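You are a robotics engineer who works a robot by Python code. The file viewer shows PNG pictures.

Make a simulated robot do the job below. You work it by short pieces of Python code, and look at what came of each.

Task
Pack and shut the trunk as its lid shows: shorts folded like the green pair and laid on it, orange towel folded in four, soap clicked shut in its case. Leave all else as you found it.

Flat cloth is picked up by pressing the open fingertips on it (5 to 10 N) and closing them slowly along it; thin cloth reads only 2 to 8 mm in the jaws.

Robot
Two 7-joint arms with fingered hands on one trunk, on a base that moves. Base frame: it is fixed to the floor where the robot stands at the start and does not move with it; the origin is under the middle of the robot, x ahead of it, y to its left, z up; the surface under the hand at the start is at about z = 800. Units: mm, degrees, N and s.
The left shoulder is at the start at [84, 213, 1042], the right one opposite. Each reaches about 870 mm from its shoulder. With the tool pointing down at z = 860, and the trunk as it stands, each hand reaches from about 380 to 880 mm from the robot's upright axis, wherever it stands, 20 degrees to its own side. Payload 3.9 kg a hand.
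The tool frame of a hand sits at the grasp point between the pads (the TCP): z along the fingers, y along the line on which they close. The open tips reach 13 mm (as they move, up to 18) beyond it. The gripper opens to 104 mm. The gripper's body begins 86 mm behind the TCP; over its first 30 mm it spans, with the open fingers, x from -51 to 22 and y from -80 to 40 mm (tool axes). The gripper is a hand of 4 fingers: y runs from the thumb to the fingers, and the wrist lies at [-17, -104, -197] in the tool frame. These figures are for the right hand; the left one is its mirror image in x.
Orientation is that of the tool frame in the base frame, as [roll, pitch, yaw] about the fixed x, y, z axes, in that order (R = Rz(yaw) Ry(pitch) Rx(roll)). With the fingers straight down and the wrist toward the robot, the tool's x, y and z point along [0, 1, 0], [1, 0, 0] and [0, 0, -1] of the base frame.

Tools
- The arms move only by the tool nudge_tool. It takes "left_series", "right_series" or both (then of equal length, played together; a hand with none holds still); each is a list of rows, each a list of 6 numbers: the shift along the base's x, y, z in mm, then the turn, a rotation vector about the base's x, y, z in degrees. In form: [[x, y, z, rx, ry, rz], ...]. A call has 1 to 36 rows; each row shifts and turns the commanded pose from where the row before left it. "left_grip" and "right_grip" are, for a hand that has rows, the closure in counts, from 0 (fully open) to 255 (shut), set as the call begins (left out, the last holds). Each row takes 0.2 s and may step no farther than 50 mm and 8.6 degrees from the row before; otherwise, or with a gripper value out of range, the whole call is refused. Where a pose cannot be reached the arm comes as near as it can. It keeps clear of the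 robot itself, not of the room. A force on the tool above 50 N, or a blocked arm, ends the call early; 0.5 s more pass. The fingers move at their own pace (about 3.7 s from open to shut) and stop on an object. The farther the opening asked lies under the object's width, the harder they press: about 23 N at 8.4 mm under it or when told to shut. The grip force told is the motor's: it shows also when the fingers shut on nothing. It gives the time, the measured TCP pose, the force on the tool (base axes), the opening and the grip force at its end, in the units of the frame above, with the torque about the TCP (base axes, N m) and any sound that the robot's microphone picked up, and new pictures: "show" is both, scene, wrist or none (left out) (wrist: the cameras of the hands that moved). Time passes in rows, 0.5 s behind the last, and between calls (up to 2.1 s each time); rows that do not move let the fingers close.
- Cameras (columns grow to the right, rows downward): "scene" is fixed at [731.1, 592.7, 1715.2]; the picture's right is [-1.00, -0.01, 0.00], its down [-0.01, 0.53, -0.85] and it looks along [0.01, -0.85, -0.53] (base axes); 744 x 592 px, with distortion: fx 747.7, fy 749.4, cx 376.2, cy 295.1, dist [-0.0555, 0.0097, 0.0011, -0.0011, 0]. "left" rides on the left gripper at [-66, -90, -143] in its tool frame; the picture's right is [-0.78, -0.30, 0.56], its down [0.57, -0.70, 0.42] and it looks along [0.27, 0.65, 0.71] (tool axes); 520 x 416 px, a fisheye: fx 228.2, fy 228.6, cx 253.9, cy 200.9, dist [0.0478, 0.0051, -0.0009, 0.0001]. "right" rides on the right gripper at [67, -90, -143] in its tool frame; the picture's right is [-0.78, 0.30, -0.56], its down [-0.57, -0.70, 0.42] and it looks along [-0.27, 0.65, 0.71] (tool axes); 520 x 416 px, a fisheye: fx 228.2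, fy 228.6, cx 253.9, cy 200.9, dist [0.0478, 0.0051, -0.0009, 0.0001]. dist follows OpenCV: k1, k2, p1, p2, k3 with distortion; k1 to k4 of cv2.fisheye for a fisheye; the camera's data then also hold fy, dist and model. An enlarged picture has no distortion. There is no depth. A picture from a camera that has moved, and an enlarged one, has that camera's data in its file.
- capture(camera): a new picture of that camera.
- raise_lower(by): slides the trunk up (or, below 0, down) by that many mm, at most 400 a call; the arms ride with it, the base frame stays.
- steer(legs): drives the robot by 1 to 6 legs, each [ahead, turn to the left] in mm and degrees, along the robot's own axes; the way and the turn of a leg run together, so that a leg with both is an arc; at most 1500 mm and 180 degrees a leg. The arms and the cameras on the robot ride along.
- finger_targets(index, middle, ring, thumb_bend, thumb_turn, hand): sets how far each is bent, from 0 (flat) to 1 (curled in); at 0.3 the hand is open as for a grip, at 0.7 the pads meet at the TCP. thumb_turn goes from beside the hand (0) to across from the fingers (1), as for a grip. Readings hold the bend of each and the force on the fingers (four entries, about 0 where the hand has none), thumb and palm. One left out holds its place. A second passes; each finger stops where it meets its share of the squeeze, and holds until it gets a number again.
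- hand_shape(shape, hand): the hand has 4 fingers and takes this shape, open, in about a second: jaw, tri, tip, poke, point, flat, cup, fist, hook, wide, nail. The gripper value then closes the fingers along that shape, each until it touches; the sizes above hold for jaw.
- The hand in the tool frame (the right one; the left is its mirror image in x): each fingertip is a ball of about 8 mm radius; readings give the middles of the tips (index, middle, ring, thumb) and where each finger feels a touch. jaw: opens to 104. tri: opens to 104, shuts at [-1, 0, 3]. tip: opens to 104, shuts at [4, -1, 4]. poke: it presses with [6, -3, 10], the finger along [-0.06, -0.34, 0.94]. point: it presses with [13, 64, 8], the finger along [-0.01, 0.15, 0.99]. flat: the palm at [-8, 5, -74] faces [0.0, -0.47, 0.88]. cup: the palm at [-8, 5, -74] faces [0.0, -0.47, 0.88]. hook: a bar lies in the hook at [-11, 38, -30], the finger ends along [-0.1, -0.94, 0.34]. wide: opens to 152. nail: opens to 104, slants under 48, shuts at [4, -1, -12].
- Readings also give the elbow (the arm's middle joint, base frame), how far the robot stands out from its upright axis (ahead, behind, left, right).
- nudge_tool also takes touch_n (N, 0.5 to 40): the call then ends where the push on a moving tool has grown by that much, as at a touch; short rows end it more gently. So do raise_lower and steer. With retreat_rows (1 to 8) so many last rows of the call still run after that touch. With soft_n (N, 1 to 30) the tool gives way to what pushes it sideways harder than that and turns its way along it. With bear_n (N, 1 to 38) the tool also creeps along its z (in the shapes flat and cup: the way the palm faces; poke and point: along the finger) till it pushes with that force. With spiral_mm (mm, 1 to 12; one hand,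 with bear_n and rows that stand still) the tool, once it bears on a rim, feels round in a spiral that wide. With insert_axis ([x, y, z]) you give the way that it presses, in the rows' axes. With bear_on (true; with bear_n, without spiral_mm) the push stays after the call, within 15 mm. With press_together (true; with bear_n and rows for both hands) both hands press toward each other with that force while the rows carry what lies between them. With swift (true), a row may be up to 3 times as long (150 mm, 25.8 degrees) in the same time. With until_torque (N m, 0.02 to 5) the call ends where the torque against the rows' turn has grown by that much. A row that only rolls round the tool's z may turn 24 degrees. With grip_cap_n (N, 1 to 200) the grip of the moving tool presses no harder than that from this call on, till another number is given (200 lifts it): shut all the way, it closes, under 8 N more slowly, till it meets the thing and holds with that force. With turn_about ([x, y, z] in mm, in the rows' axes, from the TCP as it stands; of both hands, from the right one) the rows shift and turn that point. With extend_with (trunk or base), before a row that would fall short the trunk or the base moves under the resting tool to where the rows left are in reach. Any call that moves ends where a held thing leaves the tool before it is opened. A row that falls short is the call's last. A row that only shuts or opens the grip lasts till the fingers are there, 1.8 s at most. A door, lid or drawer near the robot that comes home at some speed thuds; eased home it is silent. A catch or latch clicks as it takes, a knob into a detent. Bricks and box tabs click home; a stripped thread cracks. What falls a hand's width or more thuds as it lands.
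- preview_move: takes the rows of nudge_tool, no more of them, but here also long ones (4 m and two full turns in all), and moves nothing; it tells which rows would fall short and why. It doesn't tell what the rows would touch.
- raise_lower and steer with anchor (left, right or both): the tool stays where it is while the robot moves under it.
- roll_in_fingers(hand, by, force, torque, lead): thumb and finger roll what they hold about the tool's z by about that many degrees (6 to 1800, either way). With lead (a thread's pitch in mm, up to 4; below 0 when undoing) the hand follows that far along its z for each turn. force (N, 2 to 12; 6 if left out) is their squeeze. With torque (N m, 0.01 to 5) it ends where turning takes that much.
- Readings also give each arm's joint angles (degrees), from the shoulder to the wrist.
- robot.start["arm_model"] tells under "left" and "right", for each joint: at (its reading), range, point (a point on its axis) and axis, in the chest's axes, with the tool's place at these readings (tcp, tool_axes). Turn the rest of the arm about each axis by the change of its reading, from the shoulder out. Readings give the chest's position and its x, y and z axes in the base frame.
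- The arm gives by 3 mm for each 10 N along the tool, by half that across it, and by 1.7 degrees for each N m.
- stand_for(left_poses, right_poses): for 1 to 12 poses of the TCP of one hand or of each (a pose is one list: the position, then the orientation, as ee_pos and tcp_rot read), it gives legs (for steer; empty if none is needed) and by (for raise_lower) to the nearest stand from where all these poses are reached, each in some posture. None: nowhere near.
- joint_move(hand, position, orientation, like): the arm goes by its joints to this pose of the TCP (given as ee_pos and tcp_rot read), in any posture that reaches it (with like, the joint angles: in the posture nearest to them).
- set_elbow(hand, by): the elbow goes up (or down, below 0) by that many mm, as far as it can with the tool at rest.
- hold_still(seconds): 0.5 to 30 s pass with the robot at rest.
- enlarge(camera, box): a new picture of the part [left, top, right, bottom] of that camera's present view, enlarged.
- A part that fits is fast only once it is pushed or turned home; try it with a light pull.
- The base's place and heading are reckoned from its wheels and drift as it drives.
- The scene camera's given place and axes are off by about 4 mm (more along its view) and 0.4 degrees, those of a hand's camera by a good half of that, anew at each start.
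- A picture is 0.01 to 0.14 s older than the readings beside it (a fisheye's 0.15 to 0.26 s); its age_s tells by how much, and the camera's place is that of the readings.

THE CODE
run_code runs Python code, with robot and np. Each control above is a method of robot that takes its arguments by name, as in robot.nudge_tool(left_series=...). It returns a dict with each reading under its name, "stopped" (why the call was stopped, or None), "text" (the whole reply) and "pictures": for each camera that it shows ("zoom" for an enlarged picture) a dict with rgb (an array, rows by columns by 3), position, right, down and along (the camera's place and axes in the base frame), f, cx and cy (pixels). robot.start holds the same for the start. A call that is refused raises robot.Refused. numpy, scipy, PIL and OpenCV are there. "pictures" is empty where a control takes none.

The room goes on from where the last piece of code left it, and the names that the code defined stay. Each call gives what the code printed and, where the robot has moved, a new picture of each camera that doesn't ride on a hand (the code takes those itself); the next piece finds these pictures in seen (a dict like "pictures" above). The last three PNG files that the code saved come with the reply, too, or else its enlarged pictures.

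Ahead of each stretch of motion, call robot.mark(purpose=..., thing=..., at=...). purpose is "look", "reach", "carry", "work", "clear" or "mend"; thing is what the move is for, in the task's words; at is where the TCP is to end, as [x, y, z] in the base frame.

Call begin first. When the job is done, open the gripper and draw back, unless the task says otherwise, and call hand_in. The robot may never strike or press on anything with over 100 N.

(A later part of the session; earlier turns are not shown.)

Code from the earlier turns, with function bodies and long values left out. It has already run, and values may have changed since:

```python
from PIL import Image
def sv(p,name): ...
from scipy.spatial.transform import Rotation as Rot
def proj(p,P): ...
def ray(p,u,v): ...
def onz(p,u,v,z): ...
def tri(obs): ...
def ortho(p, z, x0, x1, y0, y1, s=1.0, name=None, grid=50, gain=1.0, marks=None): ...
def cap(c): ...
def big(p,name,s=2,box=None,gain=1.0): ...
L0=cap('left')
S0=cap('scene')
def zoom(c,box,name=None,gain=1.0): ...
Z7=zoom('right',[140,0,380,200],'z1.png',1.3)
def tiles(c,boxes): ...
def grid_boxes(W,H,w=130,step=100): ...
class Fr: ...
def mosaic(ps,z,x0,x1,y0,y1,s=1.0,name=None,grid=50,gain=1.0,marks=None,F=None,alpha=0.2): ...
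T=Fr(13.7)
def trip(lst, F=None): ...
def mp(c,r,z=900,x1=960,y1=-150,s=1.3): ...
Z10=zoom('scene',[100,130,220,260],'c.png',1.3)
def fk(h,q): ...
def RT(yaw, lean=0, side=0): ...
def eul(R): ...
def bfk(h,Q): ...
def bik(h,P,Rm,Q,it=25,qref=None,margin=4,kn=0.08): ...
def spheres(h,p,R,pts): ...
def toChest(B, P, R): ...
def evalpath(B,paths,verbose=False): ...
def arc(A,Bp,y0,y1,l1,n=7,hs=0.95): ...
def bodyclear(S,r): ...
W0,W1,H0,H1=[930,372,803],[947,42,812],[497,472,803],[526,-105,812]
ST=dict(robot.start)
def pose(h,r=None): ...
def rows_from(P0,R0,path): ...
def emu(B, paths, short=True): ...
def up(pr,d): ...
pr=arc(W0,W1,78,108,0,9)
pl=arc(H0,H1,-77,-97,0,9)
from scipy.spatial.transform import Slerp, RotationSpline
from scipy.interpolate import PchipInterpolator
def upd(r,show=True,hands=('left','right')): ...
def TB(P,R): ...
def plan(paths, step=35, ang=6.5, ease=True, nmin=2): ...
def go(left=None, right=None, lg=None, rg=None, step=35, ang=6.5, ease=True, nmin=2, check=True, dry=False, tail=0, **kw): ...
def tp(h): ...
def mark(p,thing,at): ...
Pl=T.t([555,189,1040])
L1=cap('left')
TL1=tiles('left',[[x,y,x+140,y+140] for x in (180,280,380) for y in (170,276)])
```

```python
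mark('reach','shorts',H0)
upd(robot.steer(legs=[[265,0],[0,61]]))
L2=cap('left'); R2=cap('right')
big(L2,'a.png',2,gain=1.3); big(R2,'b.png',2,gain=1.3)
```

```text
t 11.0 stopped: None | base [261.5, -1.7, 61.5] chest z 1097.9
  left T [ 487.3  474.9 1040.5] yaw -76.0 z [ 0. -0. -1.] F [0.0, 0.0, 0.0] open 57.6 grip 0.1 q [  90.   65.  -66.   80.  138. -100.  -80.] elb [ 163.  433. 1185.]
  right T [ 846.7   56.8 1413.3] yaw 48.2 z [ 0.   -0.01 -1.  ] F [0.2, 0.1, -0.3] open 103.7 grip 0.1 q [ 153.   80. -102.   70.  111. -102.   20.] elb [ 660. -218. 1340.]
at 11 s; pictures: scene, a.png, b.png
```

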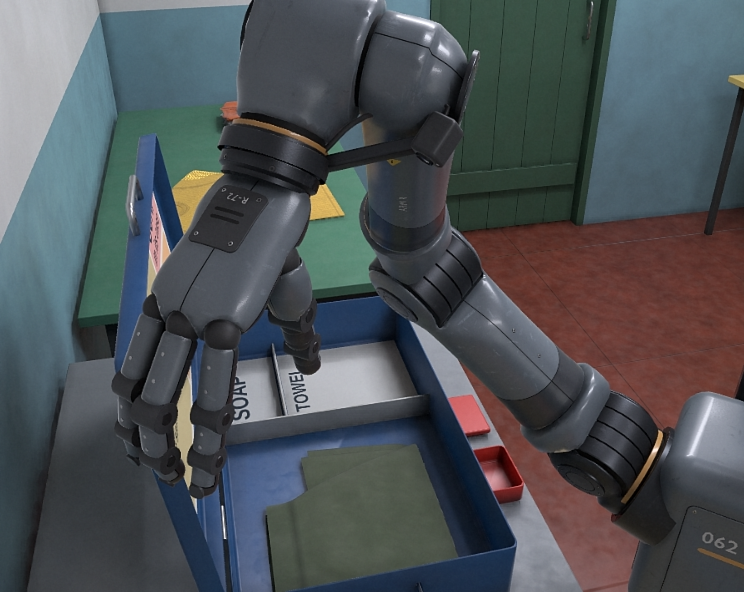

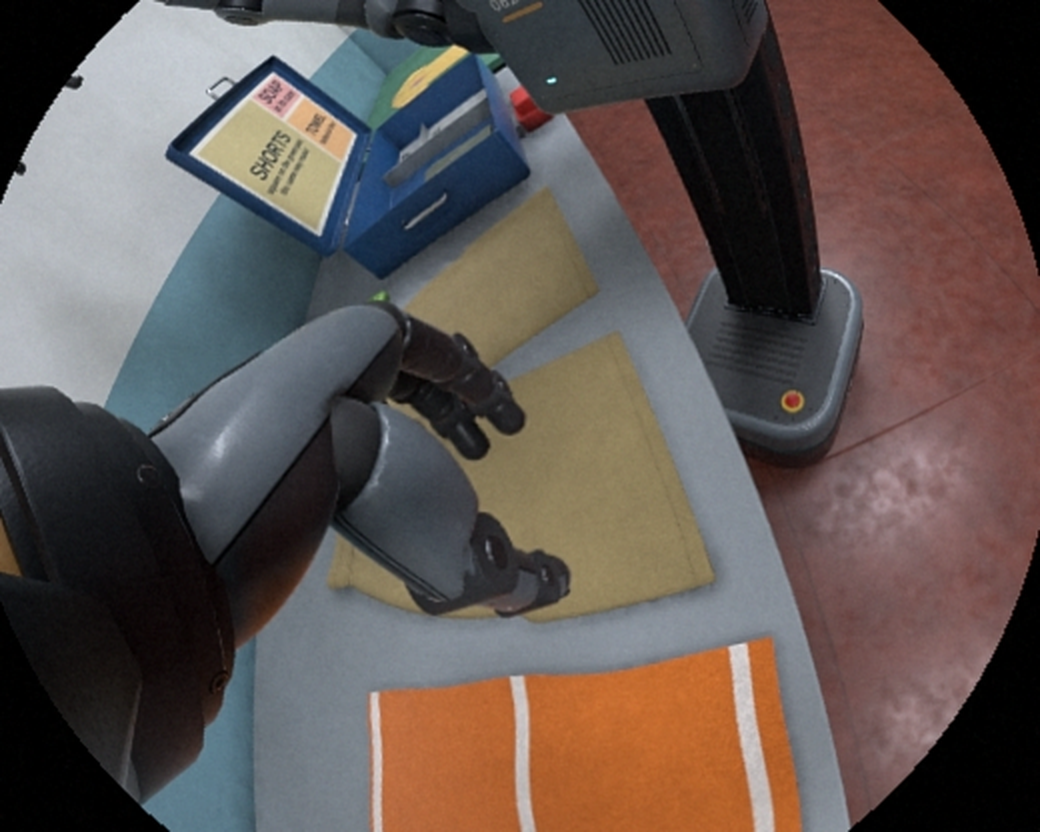

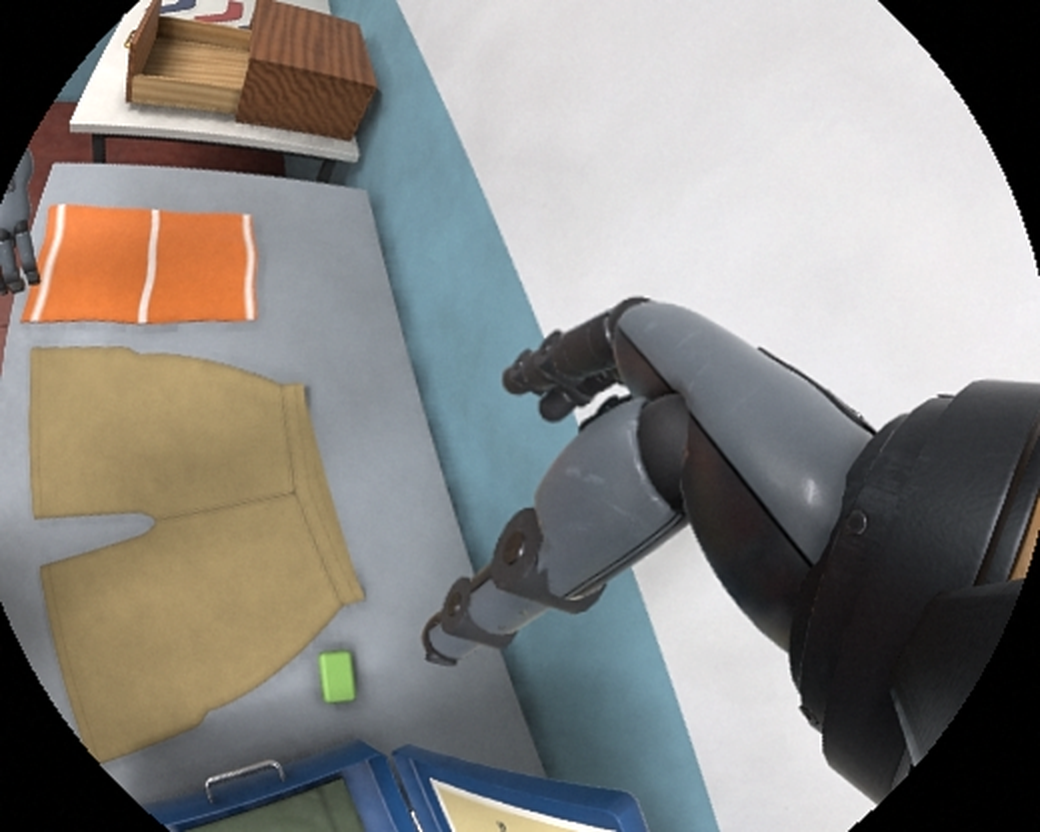

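```python
upd(robot.hold_still(seconds=0.5),show=False)
L2b=cap('left'); R2b=cap('right')
print(np.abs(L2b['rgb'].astype(float)-L2['rgb']).mean(),np.abs(R2b['rgb'].astype(float)-R2['rgb']).mean())
def need_tiles(c,p,z,x0,x1,y0,y1,w=130,F=None):
    F=F or T
    X,Y=np.meshgrid(np.linspace(x0,x1,25),np.linspace(y0,y1,25)); uv=proj(p,F.b(np.stack([X,Y,np.full_like(X,z)],-1))).reshape(-1,2)
    H,W=p['rgb'].shape[:2]; out=[]
    for b in grid_boxes(W,H,w,int(w*0.72)):
        m=w*0.1
        if ((uv[:,0]>b[0]+m)&(uv[:,0]<b[2]-m)&(uv[:,1]>b[1]+m)&(uv[:,1]<b[3]-m)).any(): out.append(b)
    return tiles(c,out)
def look(c,z,x0,x1,y0,y1,s,name,gain=1.3,w=130,grid=50,marks=None):
    p=cap(c); ps=need_tiles(c,p,z,x0,x1,y0,y1,w if c!='scene' else int(w*1.5))+[p]
    mosaic(ps,z,x0,x1,y0,y1,s,name,gain=gain,F=T,grid=grid,marks=marks); return ps
PL2=look('left',790,380,1020,-200,900,1.15,'a.png')
PR2=look('right',790,380,1020,-200,900,1.15,'b.png')
```

```text
2.0969982741617357 10.487892936390532
at 12 s; pictures: scene, a.png, b.png
```

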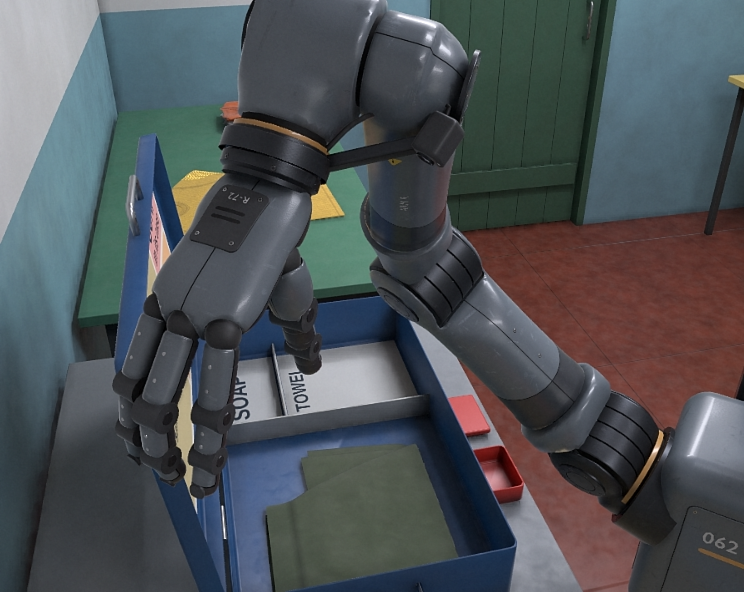

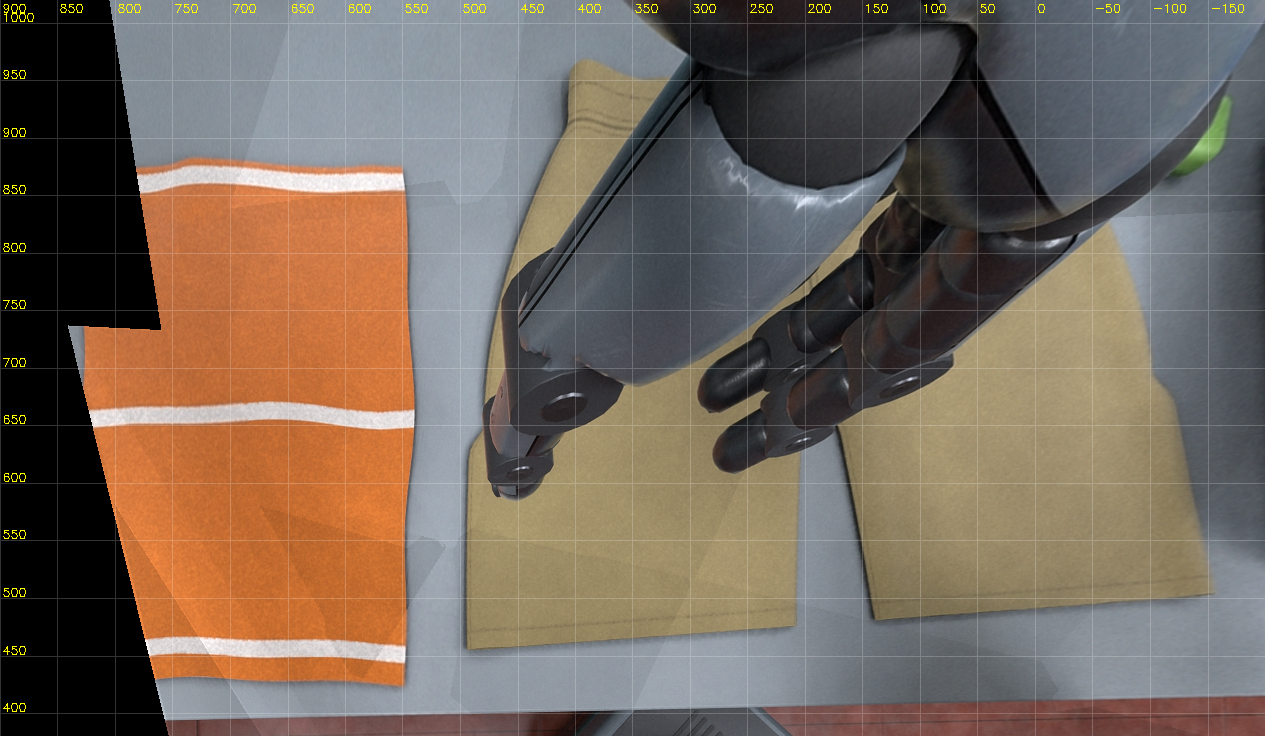

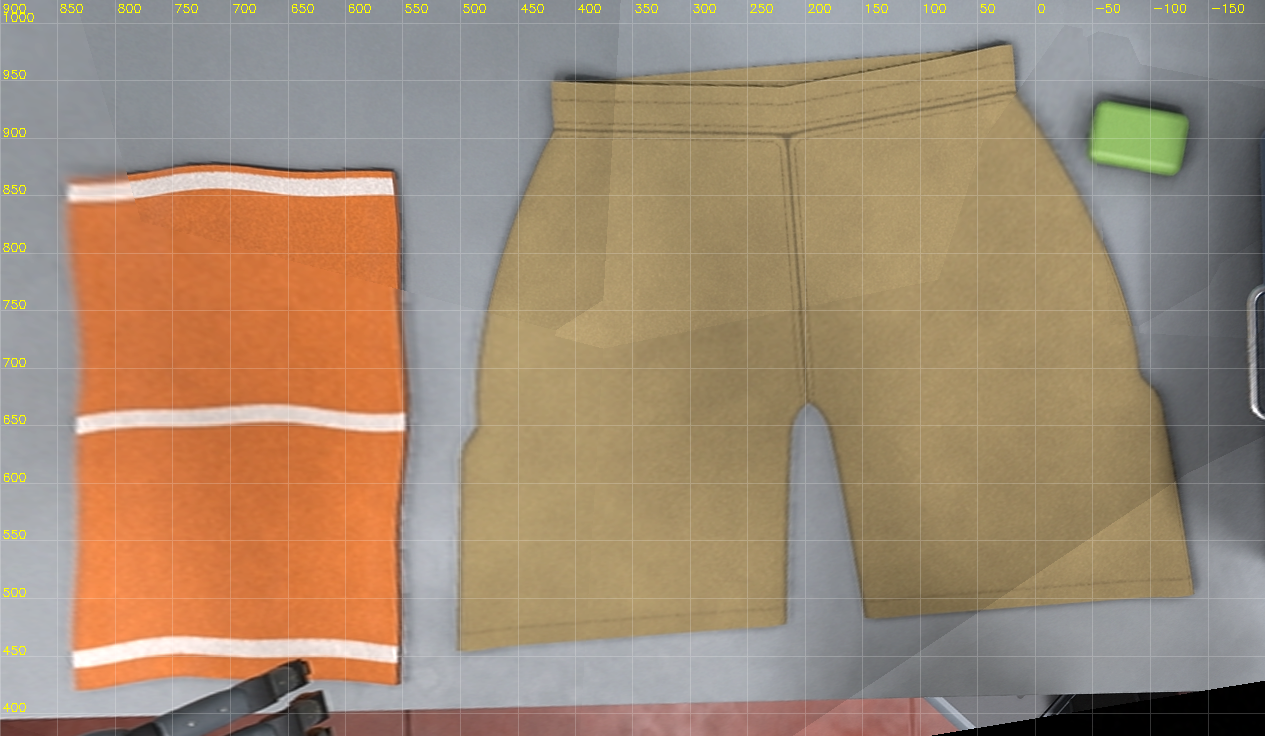

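```python
H0=np.array([485,458,803.]); W0=np.array([920,378,803.])
mark('reach','shorts',H0)
go(left=[([486,466,960],RT(-78)),([485,458,870],RT(-80))],right=[([900,290,1130],RT(70)),([920,378,880],RT(85))],lg=142,rg=142,tail=2)
print(ST['left_fingertips'],ST['right_fingertips'])
def tips(h):
    P,R=tp(h); return np.array(ST[h+'_fingertips'])@R.T+P
PL=look('left',792,400,620,360,580,3,'a.png',grid=20,marks=tips('left'))
PR=look('right',792,820,1040,260,480,3,'b.png',grid=20,marks=tips('right'))
Image.fromarray(np.hstack([np.array(Image.open('a.png')),np.array(Image.open('b.png'))])).save('a.png')
Image.fromarray(np.hstack([PL[-1]['rgb'],PR[-1]['rgb']]).astype(np.uint8)).save('b.png')
```

```text
t 17.0 stopped: None | base [261.5, -1.7, 61.5] chest z 1097.9
  left T [485.2 458.6 870.1] yaw -80.1 z [ 0.01  0.   -1.  ] F [-0.5, -0.2, -0.1] open 46.0 grip 0.0 q [ 75.  63. -70.  88. 129. -86. -90.] elb [ 158.  441. 1121.]
  right T [919.9 377.8 880.3] yaw 85.1 z [-0. -0. -1.] F [0.1, -0.1, 0.0] open 45.8 grip 0.0 q [ 91.  46. -97.  55. 122. -43. -20.] elb [ 739.  -14. 1151.]
  + left_mean force : [-0.23, -0.03, -0.11]
  + right_mean force : [0.04, -0.01, 0.02]
  + left joints allow a turn about the tool's z of : [100.0, -230.0]
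  + right joints allow a turn about the tool's z of : [100.0, -10.0]
[[-10.0, 30.4, 4.0], [10.8, 30.7, 4.2], [32.5, 31.0, 0.5], [-0.1, -32.0, 3.3]] [[9.6, 30.8, 3.9], [-11.4, 31.3, 4.1], [-32.5, 31.1, -0.4], [1.1, -31.8, 2.9]]
at 17 s; pictures: scene, a.png, b.png
```

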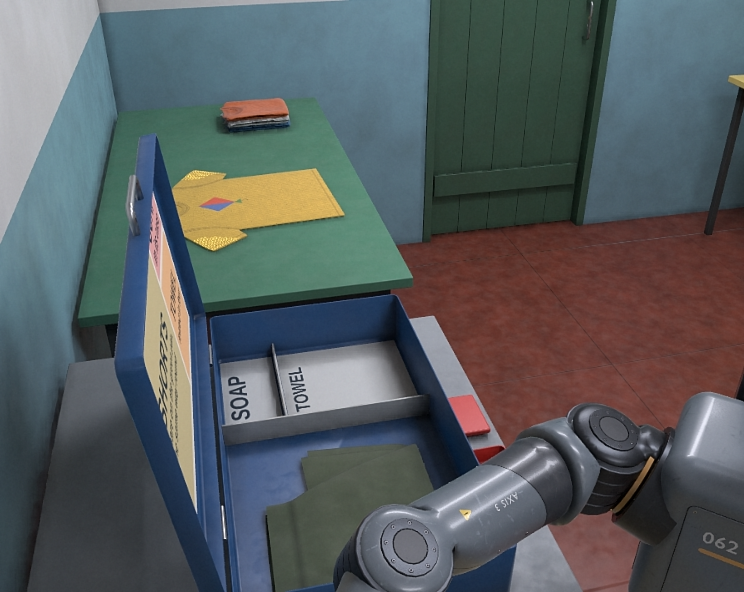

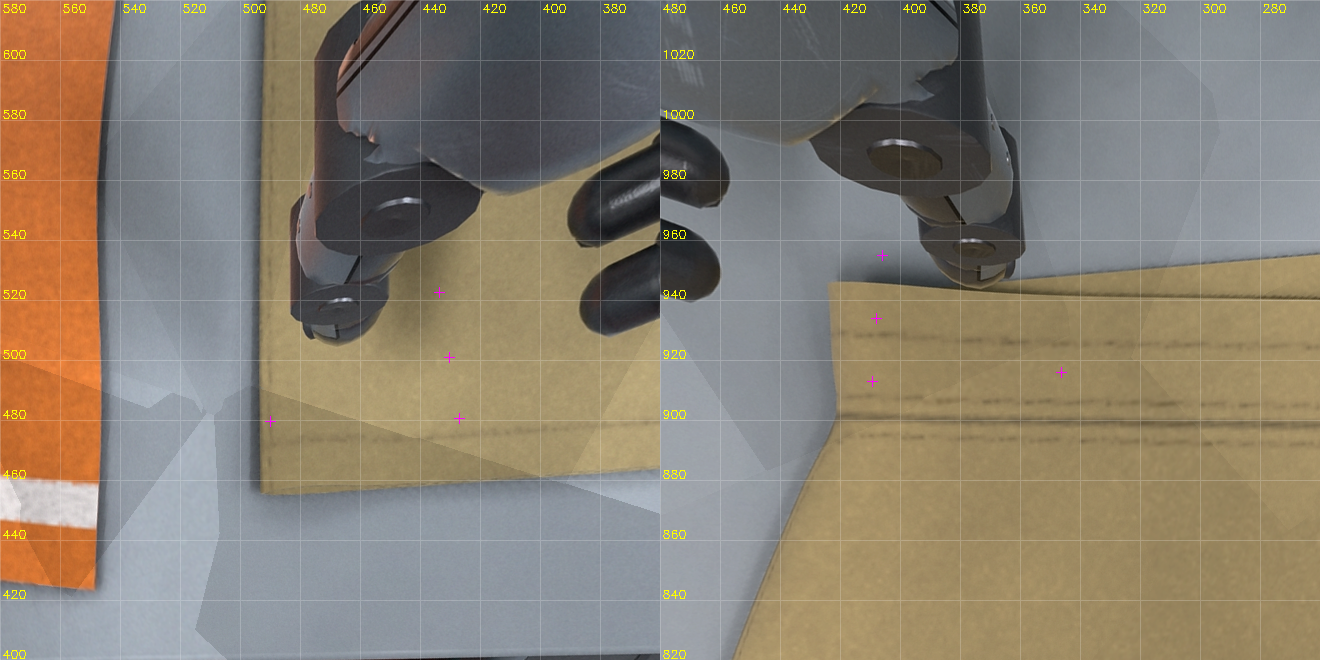

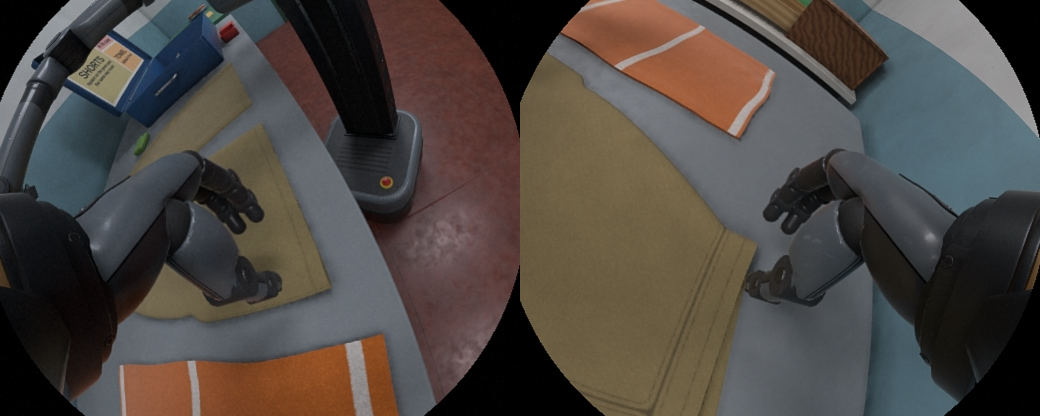

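```python
Z6=[0.]*6
def still(n,hands=('left','right'),**kw):
    a={h+'_series':[Z6]*n for h in hands}
    return upd(robot.nudge_tool(**a,**kw),hands=hands)
H0=np.array([485,455,805.]); W0=np.array([911,381,805.])
mark('reach','shorts',H0)
go(left=([485,455,820],RT(-80)),right=([911,381,820],RT(85)),step=20)
r=still(7,bear_n=7)
print(ST['left_finger forces'],ST['right_finger forces'],ST['left_fingertips'],ST['right_fingertips'])
def both(name='a.png',gain=1.5,s=1.25):
    l=cap('left'); r=cap('right')
    a=np.clip(np.hstack([l['rgb'],r['rgb']])*gain,0,255).astype(np.uint8); im=Image.fromarray(a); im.resize((int(im.width*s),int(im.height*s)),Image.LANCZOS).save(name); return l,r
def tipzoom(name='b.png',gain=1.6):
    a=robot.enlarge(camera='left',box=[200,180,350,330])['pictures']['zoom']; b=robot.enlarge(camera='right',box=[170,180,320,330])['pictures']['zoom']
    Image.fromarray(np.clip(np.hstack([a['rgb'],b['rgb']])*gain,0,255).astype(np.uint8)).save(name); return a,b
tipzoom();
```

```text
t 18.7 stopped: None | base [261.5, -1.7, 61.5] chest z 1095.5
  left T [484.9 454.8 820. ] yaw -80.1 z [-0.01  0.   -1.  ] F [-0.5, 0.0, 0.4] open 46.0 grip 0.2 q [ 73.  60. -74.  87. 128. -82. -93.] elb [ 165.  441. 1103.]
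  right T [909.9 381.9 820.2] yaw 85.1 z [ 0.01  0.   -1.  ] F [0.1, -0.1, -0.1] open 45.8 grip 0.2 q [ 86.  44. -97.  55. 120. -36. -19.] elb [ 738.   -9. 1121.]
  + left joints allow a turn about the tool's z of : [100.0, -70.0]
  + right joints allow a turn about the tool's z of : [10.0, -10.0]
t 20.6 stopped: None | base [261.5, -1.7, 61.5] chest z 1095.5
  left T [484.9 454.1 811.4] yaw -80.0 z [-0. -0. -1.] F [0.3, 1.4, 7.6] open 45.0 grip 0.1 q [ 72.  60. -74.  86. 127. -81. -93.] elb [ 167.  441. 1098.]
  right T [910.7 381.9 810.8] yaw 85.1 z [ 0.01  0.   -1.  ] F [0.5, -0.1, 7.2] open 46.2 grip 0.0 q [ 84.  42. -96.  53. 119. -36. -20.] elb [ 737.   -6. 1113.]
  + left_mean force : [0.17, 0.48, 4.03]
  + right_mean force : [0.26, 0.01, 3.34]
  + left joints allow a turn about the tool's z of : [100.0, -70.0]
  + right joints allow a turn about the tool's z of : [10.0, -10.0]
[0.1, 0.0, 0.0, 0.0, 0.0, 0.0] [0.1, 0.0, 0.0, 0.0, 0.0, 0.1] [[-9.0, 30.6, 4.5], [10.8, 30.7, 4.2], [32.5, 31.0, 0.5], [-0.1, -32.0, 3.3]] [[9.6, 30.8, 3.9], [-11.4, 31.3, 4.1], [-32.5, 31.1, -0.4], [1.1, -31.8, 2.9]]
at 21 s; pictures: scene, b.png
```

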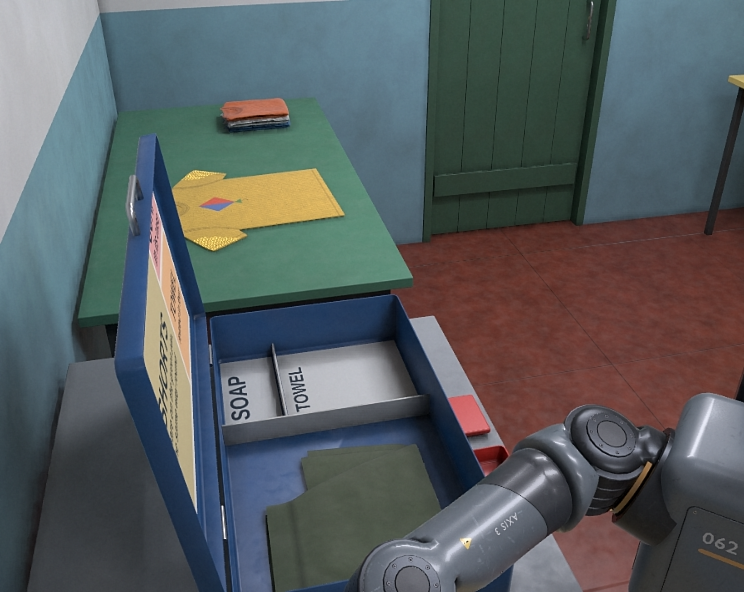

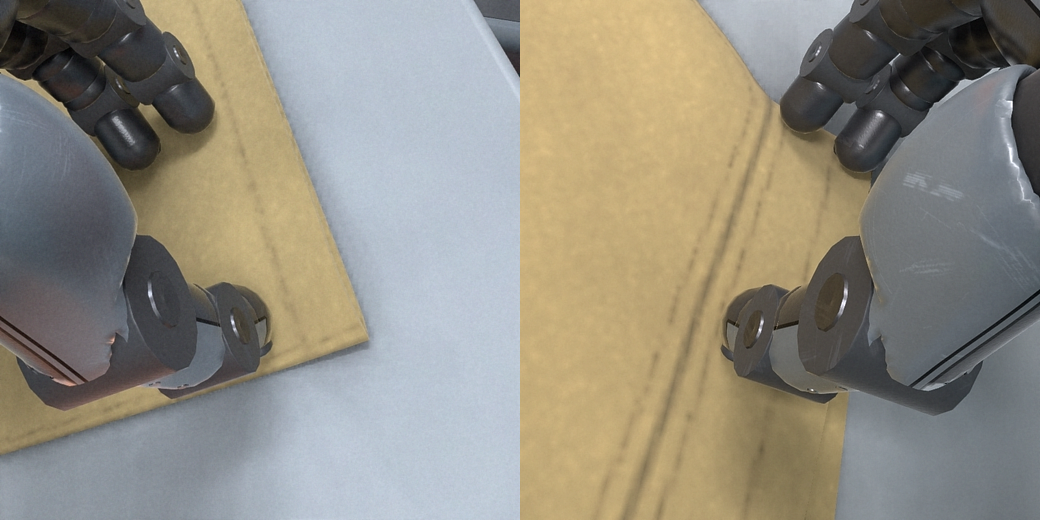

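```python
mark('work','shorts',H0)
r=still(10,bear_n=7,left_grip=255,right_grip=255)
print(ST['left_finger forces'],ST['right_finger forces'],ST['left_fingertips'],ST['right_fingertips'])
tipzoom(); both();
```

```text
t 25.0 stopped: None | base [261.5, -1.7, 61.5] chest z 1095.3
  left T [485.1 453.  812.4] yaw -80.2 z [-0.  0. -1.] F [0.6, -1.9, 8.5] open 0.0 grip 22.8 q [ 72.  60. -74.  86. 127. -81. -93.] elb [ 167.  441. 1098.]
  right T [909.2 381.4 811.4] yaw 85.0 z [ 0.01  0.01 -1.  ] F [-1.5, -0.4, 6.1] open 0.0 grip 23.2 q [ 85.  43. -96.  54. 119. -36. -20.] elb [ 736.   -6. 1114.]
  + left_mean force : [1.68, -0.89, 6.87]
  + right_mean force : [-1.88, -1.63, 6.73]
  + left joints allow a turn about the tool's z of : [100.0, -70.0]
  + right joints allow a turn about the tool's z of : [10.0, -10.0]
[0.0, 0.0, 0.0, 0.0, 0.0, 0.1] [0.1, 0.0, 0.1, 0.0, 0.1, 0.1] [[-7.0, 2.8, 3.6], [11.0, 4.7, 4.7], [29.0, 1.4, 1.1], [0.2, -11.7, 3.6]] [[6.5, 1.4, 3.8], [-10.9, 3.0, 4.8], [-29.4, 0.1, 0.1], [-0.5, -16.2, 2.8]]
at 25 s; pictures: scene, b.png, a.png
```

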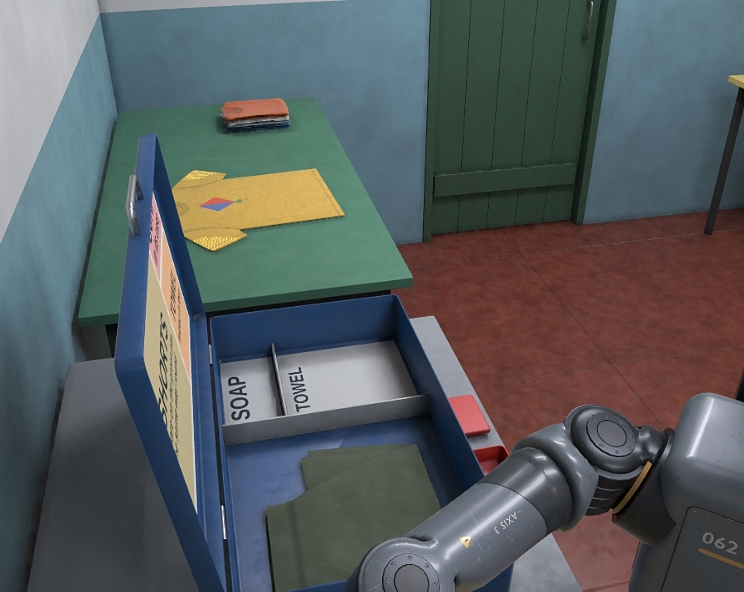

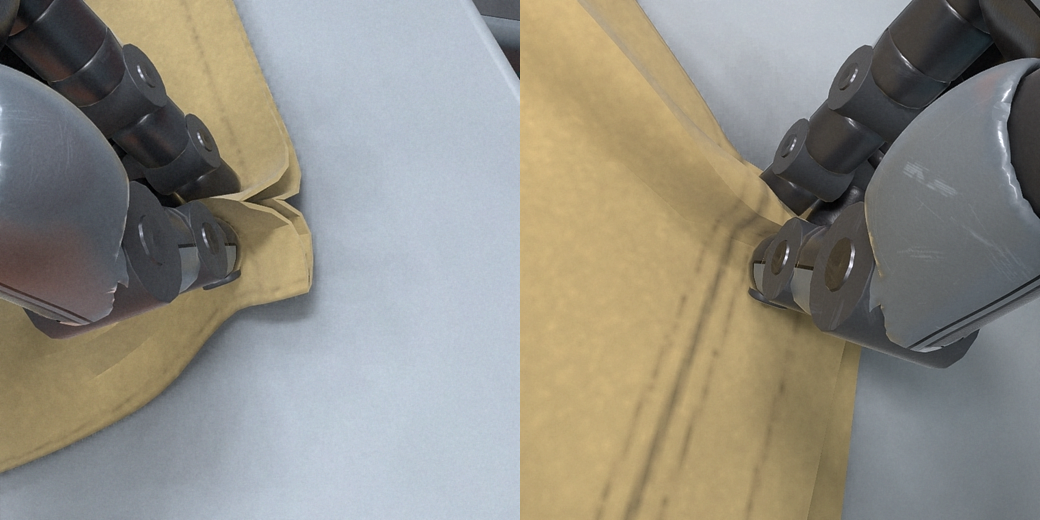

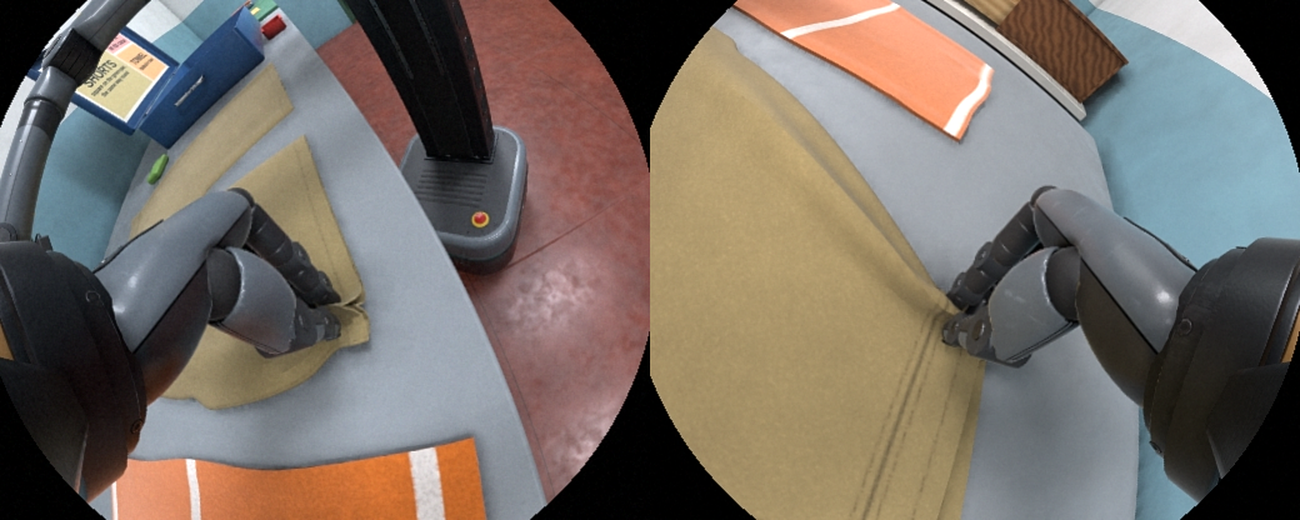

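```python
def foldpt(c,rad,th,axis=4.0,z0=812):
    # c: point on the fold line (u,v); th from 0 (left) to 180 (right)
    n=np.array([-np.sin(np.radians(axis)),np.cos(np.radians(axis))]); t=np.radians(th)
    return np.r_[np.array(c)+n*rad*np.cos(t),z0+rad*np.sin(t)]
cL=[504,174]; cR=[921,216]
def yl(th): return -80-12*th/180
def yr(th): return 85+18*th/180
ths=[15,30,45,60,75]; 
pl=[(foldpt(cL,r_,t),RT(yl(t))) for t,r_ in zip(ths,[262,250,243,240,240])]
pr=[(foldpt(cR,r_,t),RT(yr(t))) for t,r_ in zip(ths,[150,138,131,128,128])]
mark('work','shorts',pl[-1][0])
go(left=pl,right=pr,step=24,tail=2)
tipzoom(); both();
```

```text
t 28.8 stopped: None | base [261.5, -1.7, 61.5] chest z 1097.7
  left T [ 499.2  237.3 1039.1] yaw -84.5 z [-0.   -0.01 -1.  ] F [0.9, 0.2, -0.8] open 0.0 grip 22.9 q [ 93.  65. -62. 117. 143. -79. -58.] elb [ 167.  428. 1201.]
  right T [920.1 249.6 930.1] yaw 92.6 z [ 0.   -0.01 -1.  ] F [-0.9, -0.1, -0.3] open 0.0 grip 23.1 q [ 92.  74. -94.  84. 123. -47. -27.] elb [ 760. -148. 1190.]
  + left_mean force : [0.69, 0.07, -0.77]
  + right_mean force : [-0.97, -0.15, -0.42]
  + left joints allow a turn about the tool's z of : [130.0, -60.0]
  + right joints allow a turn about the tool's z of : [170.0, -50.0]
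at 29 s; pictures: scene, b.png, a.png
```

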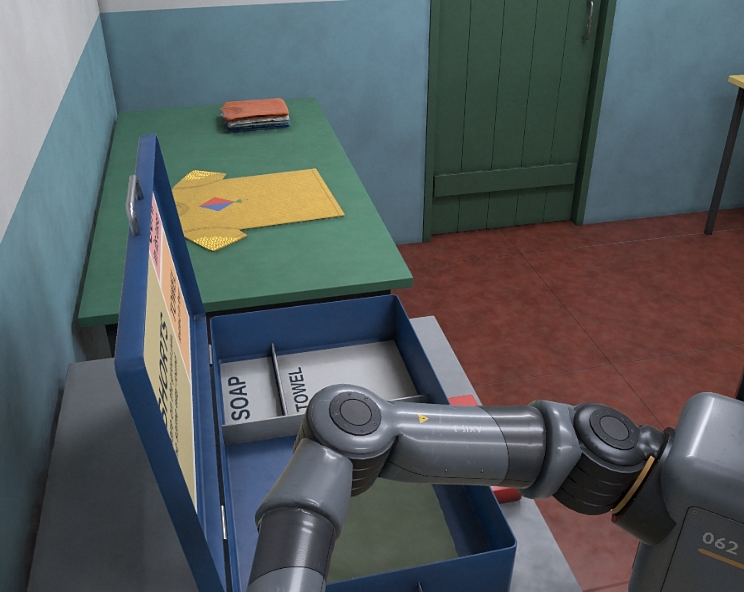

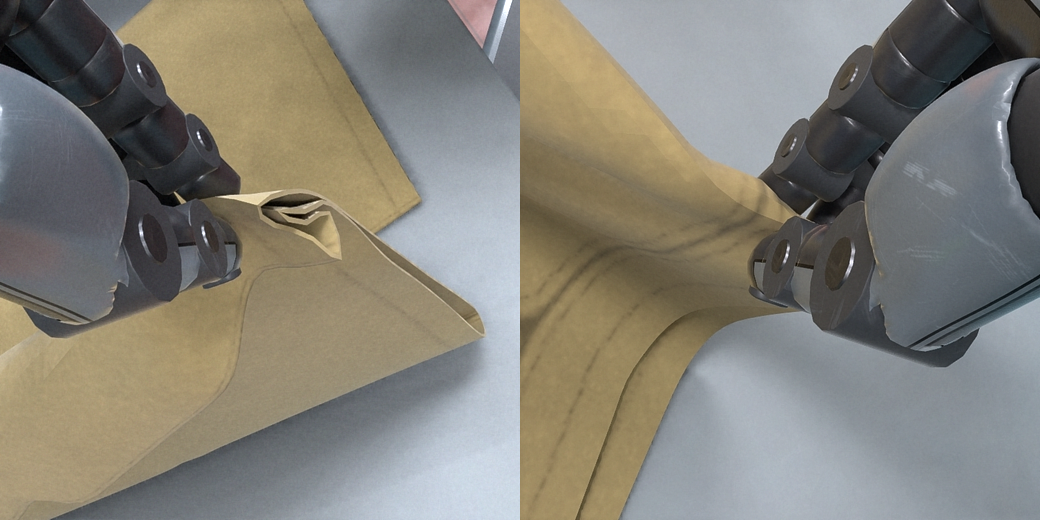

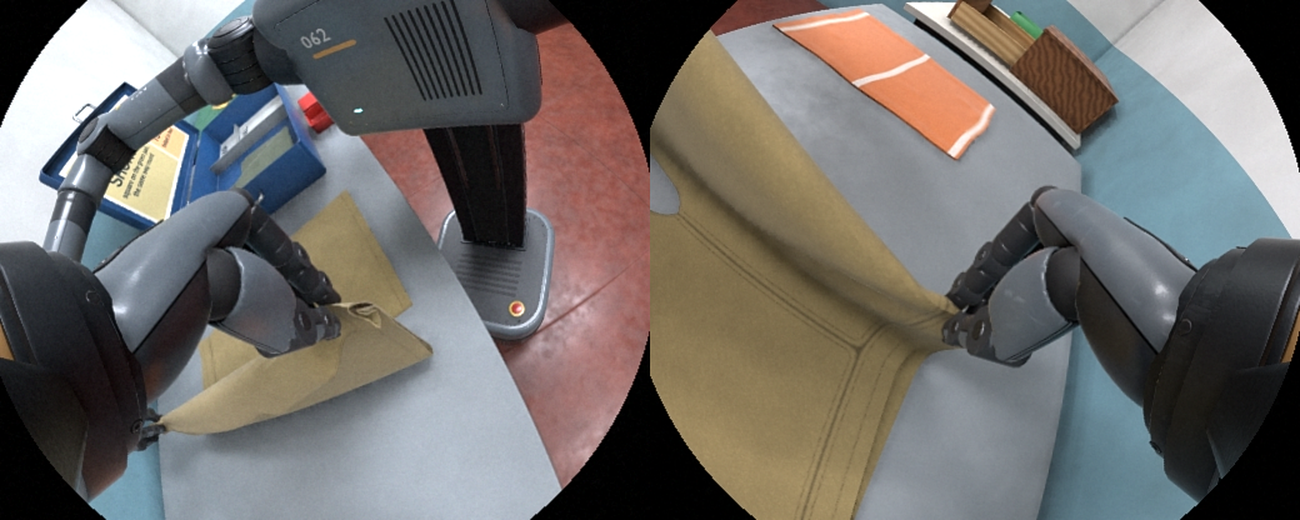

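```python
PL=look('left',798,420,1020,-200,330,1.2,'a.png')
PR=look('right',798,420,1020,-200,330,1.2,'b.png')
Image.fromarray(np.hstack([np.array(Image.open('a.png')),np.array(Image.open('b.png'))])).save('a.png')
import os; os.remove('b.png')
```

```text
at 30 s; pictures: a.png
```

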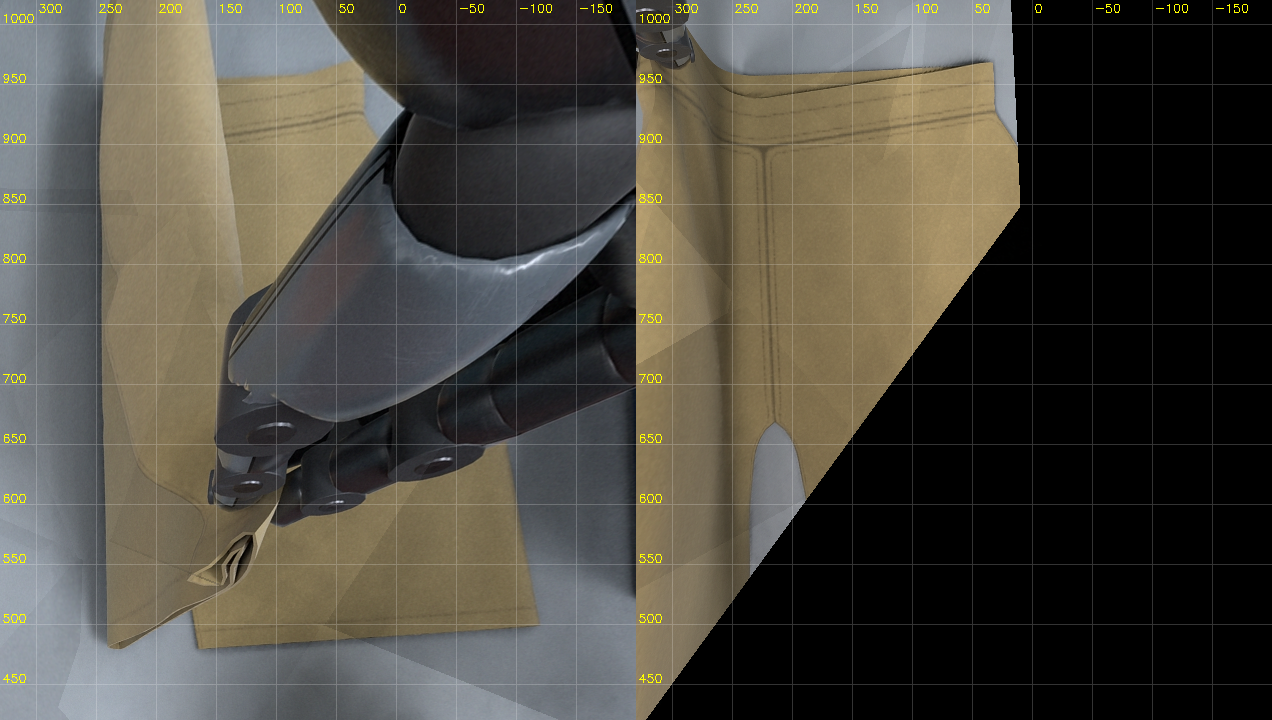

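```python
T0=Fr(13.7)
def triT(obs):
    X,e=tri(obs); return T0.t(X).round(),e
print('lid top left, inner rim',triT([(Z7,104,74),(L0,449/2,94/2),(S0,139,362)]))
print('lid top right, inner rim',triT([(Z7,423,355),(S0,157,136)]))
print('handle L',triT([(Z7,292,199),(Z10,236,350)]),'handle R',triT([(Z7,342,243),(Z10,248,212)]))
def simarm(h,path,n=12):
    # follow table-frame waypoints from the present joints, min-norm steps
    x,y,hd=ST['robot x, y, heading']; b=T.t([x,y,0]); B=np.array([[b[0],b[1],hd-T.a,ST['chest position'][2]]])
    Q=np.radians(np.array([ST[h+'_joint angles']],float)); out=[]; Rb=Rot.from_euler('z',B[0,2],degrees=True).as_matrix()
    for P,R in path:
        p,r=toChest(B,P,R); Q,err,pp,Rm,pts=bik(h,p,r,Q,it=15,margin=1)
        S,rad=spheres(h,pp,Rm,pts); S=S[0]@Rb.T+[B[0,0],B[0,1],B[0,3]]
        out.append((np.degrees(Q[0]).round(),err[0].round(),S,rad,pts[0]@Rb.T+[B[0,0],B[0,1],B[0,3]]))
    return out
LIDA=np.radians(14)
def trunkclear(S,rad):
    d=np.abs(S-np.array([707,-536,850]))-np.array([190,329,53]); c1=np.linalg.norm(np.maximum(d,0),axis=1)-rad
    q=S-np.array([903,-536,905]); a=np.array([np.sin(LIDA),0,np.cos(LIDA)]); n=np.array([np.cos(LIDA),0,-np.sin(LIDA)])
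    d=np.abs(np.c_[q@a-192,q[:,1],q@n-20])-np.array([192,331,20]); c2=np.linalg.norm(np.maximum(d,0),axis=1)-rad
    return c1.min().round(),c2.min().round()
cL=[504,199]; cR=[921,224]
for lr,ll in ((0,15),(-12,20),(-22,25)):
    ths=[95,115,135,155,174]; fr=[.1,.3,.55,.8,1]
    pl=[(foldpt(cL,r_,t,3.4),RT(yl(t),ll*f)) for t,r_,f in zip(ths,[240,240,241,244,248],fr)]
    pr=[(foldpt(cR,r_,t,3.4)+[0,0,6*f],RT(93+5*f,lr*f)) for t,r_,f in zip(ths,[128,128,128,129,131],fr)]
    go(left=pl,right=pr,step=24,dry=True)
    for h,p in (('right',pr),('left',pl)):
        o=simarm(h,p)[-1]; print(h,p[-1][0].round(),o[0],o[1],trunkclear(o[2],o[3]),o[4][3].round(),o[4][5].round())
```

```text
lid top left, inner rim (array([ 945., -209., 1279.]), [1.8, 2.8, 2.0])
lid top right, inner rim (array([ 938., -848., 1285.]), [2.2, 2.2])
handle L (array([ 958., -481., 1320.]), [2.1, 2.1]) handle R (array([ 960., -583., 1321.]), [0.5, 0.5])
PREVIEW 19 rows: every row is in reach
right [929.  94. 832.] [ 78.  91. -94.  93. 134. -43. -54.] 0.0 (np.float64(162.0), np.float64(78.0)) [ 743. -244. 1171.] [ 960.   -7. 1028.]
left [519. -47. 838.] [115.  12. -91. 121. 107. -39. -17.] 0.0 (np.float64(94.0), np.float64(352.0)) [ 394.  277. 1224.] [ 537.    2. 1055.]
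PREVIEW 19 rows: every row is in reach
right [929.  94. 832.] [ 70.  94. -88.  90. 154. -41. -73.] 0.0 (np.float64(131.0), np.float64(52.0)) [ 738. -259. 1161.] [ 965.  -45. 1002.]
left [519. -47. 838.] [118.   9. -90. 119. 106. -42. -14.] 0.0 (np.float64(87.0), np.float64(350.0)) [ 400.  257. 1233.] [ 536.  -17. 1058.]
PREVIEW 19 rows: every row is in reach
right [929.  94. 832.] [ 46.  93. -63.  86. 163. -44. -85.] 0.0 (np.float64(93.0), np.float64(30.0)) [ 734. -278. 1131.] [969. -72. 975.]
left [519. -47. 838.] [121.   6. -90. 118. 107. -46. -12.] 0.0 (np.float64(81.0), np.float64(348.0)) [ 405.  238. 1240.] [ 536.  -36. 1060.]
at 30 s; pictures: scene
```

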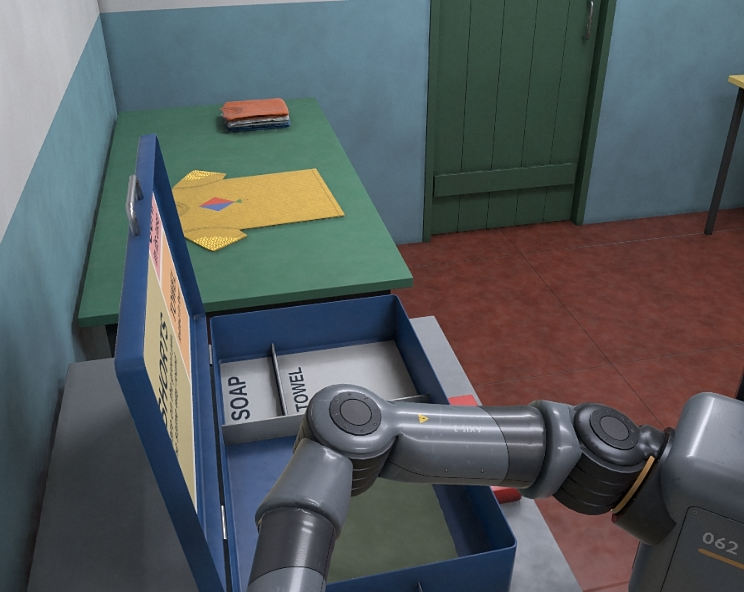

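```python
LIDA=np.radians(6)
lr,ll=-8,24
ths=[95,115,135,155,172]; fr=[.1,.3,.55,.8,1]
pl=[(foldpt(cL,r_,t,3.4),RT(yl(t),ll*f)) for t,r_,f in zip(ths,[240,240,241,244,248],fr)]
pr=[(foldpt(cR,r_,t,3.4)+[0,0,8*f],RT(93+3*f,lr*f)) for t,r_,f in zip(ths,[128,128,128,129,131],fr)]
o=simarm('right',pr)[-1]; print(trunkclear(o[2],o[3]))
mark('work','shorts',pl[-1][0])
go(left=pl,right=pr,step=24,tail=2)
tipzoom(); both();
```

```text
(np.float64(146.0), np.float64(48.0))
t 34.7 stopped: None | base [261.5, -1.7, 61.5] chest z 1098.8
  left T [519.2 -45.7 847.4] yaw -91.6 z [ 0.01  0.41 -0.91] F [0.5, 0.3, 0.3] open 0.0 grip 22.9 q [108.   7. -85. 119.  97. -58.  -9.] elb [ 410.  277. 1185.]
  right T [929.3  93.8 838.2] yaw 95.6 z [-0.02  0.14 -0.99] F [-0.1, -0.2, 0.2] open 0.0 grip 22.7 q [ 75.  95. -92.  94. 145. -38. -63.] elb [ 738. -260. 1172.]
  + left_mean force : [0.47, -0.06, -0.17]
  + right_mean force : [0.05, -0.2, 0.16]
  + left joints allow a turn about the tool's z of : [40.0, 0.0]
  + right joints allow a turn about the tool's z of : [20.0, -140.0]
at 35 s; pictures: scene, b.png, a.png
```

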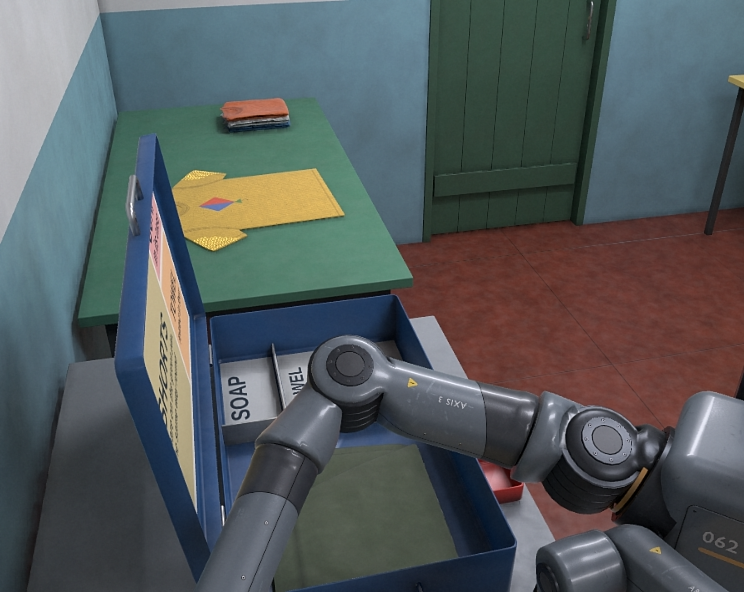

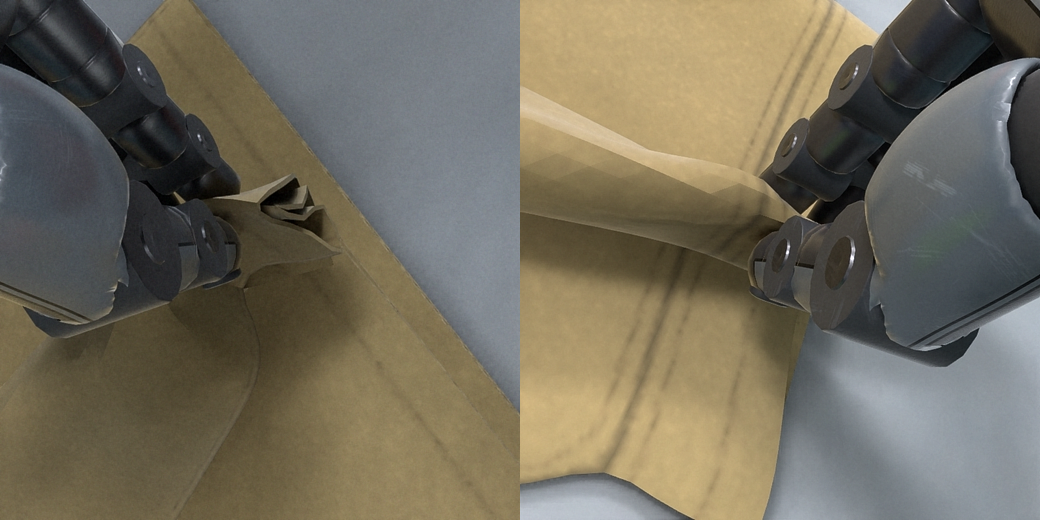

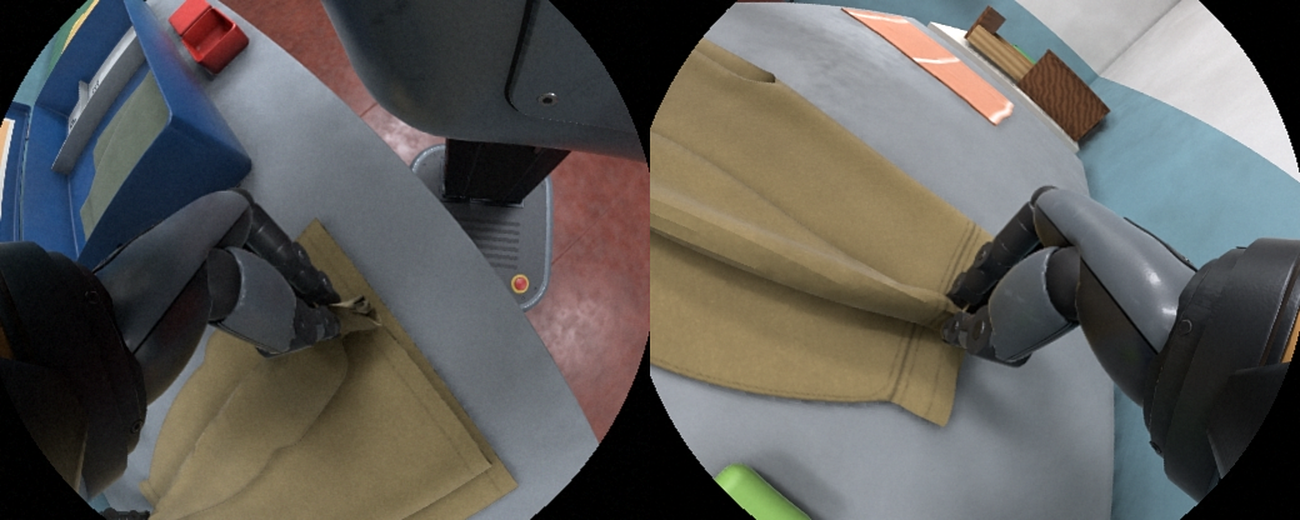

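```python
def hcat(names,out):
    ims=[np.array(Image.open(n)) for n in names]
    for n in names: os.remove(n)
    Image.fromarray(np.hstack(ims)).save(out)
PL=look('left',803,420,1020,-200,330,1.2,'t1.png',gain=1.7)
PR=look('right',803,420,1020,-200,330,1.2,'t2.png')
hcat(['t1.png','t2.png'],'a.png')
a=zoom('left',[100,250,300,416],'b.png',2.2); b=zoom('right',[0,60,280,340],'c.png',1.5)
```

```text
at 35 s; pictures: a.png, b.png, c.png
```

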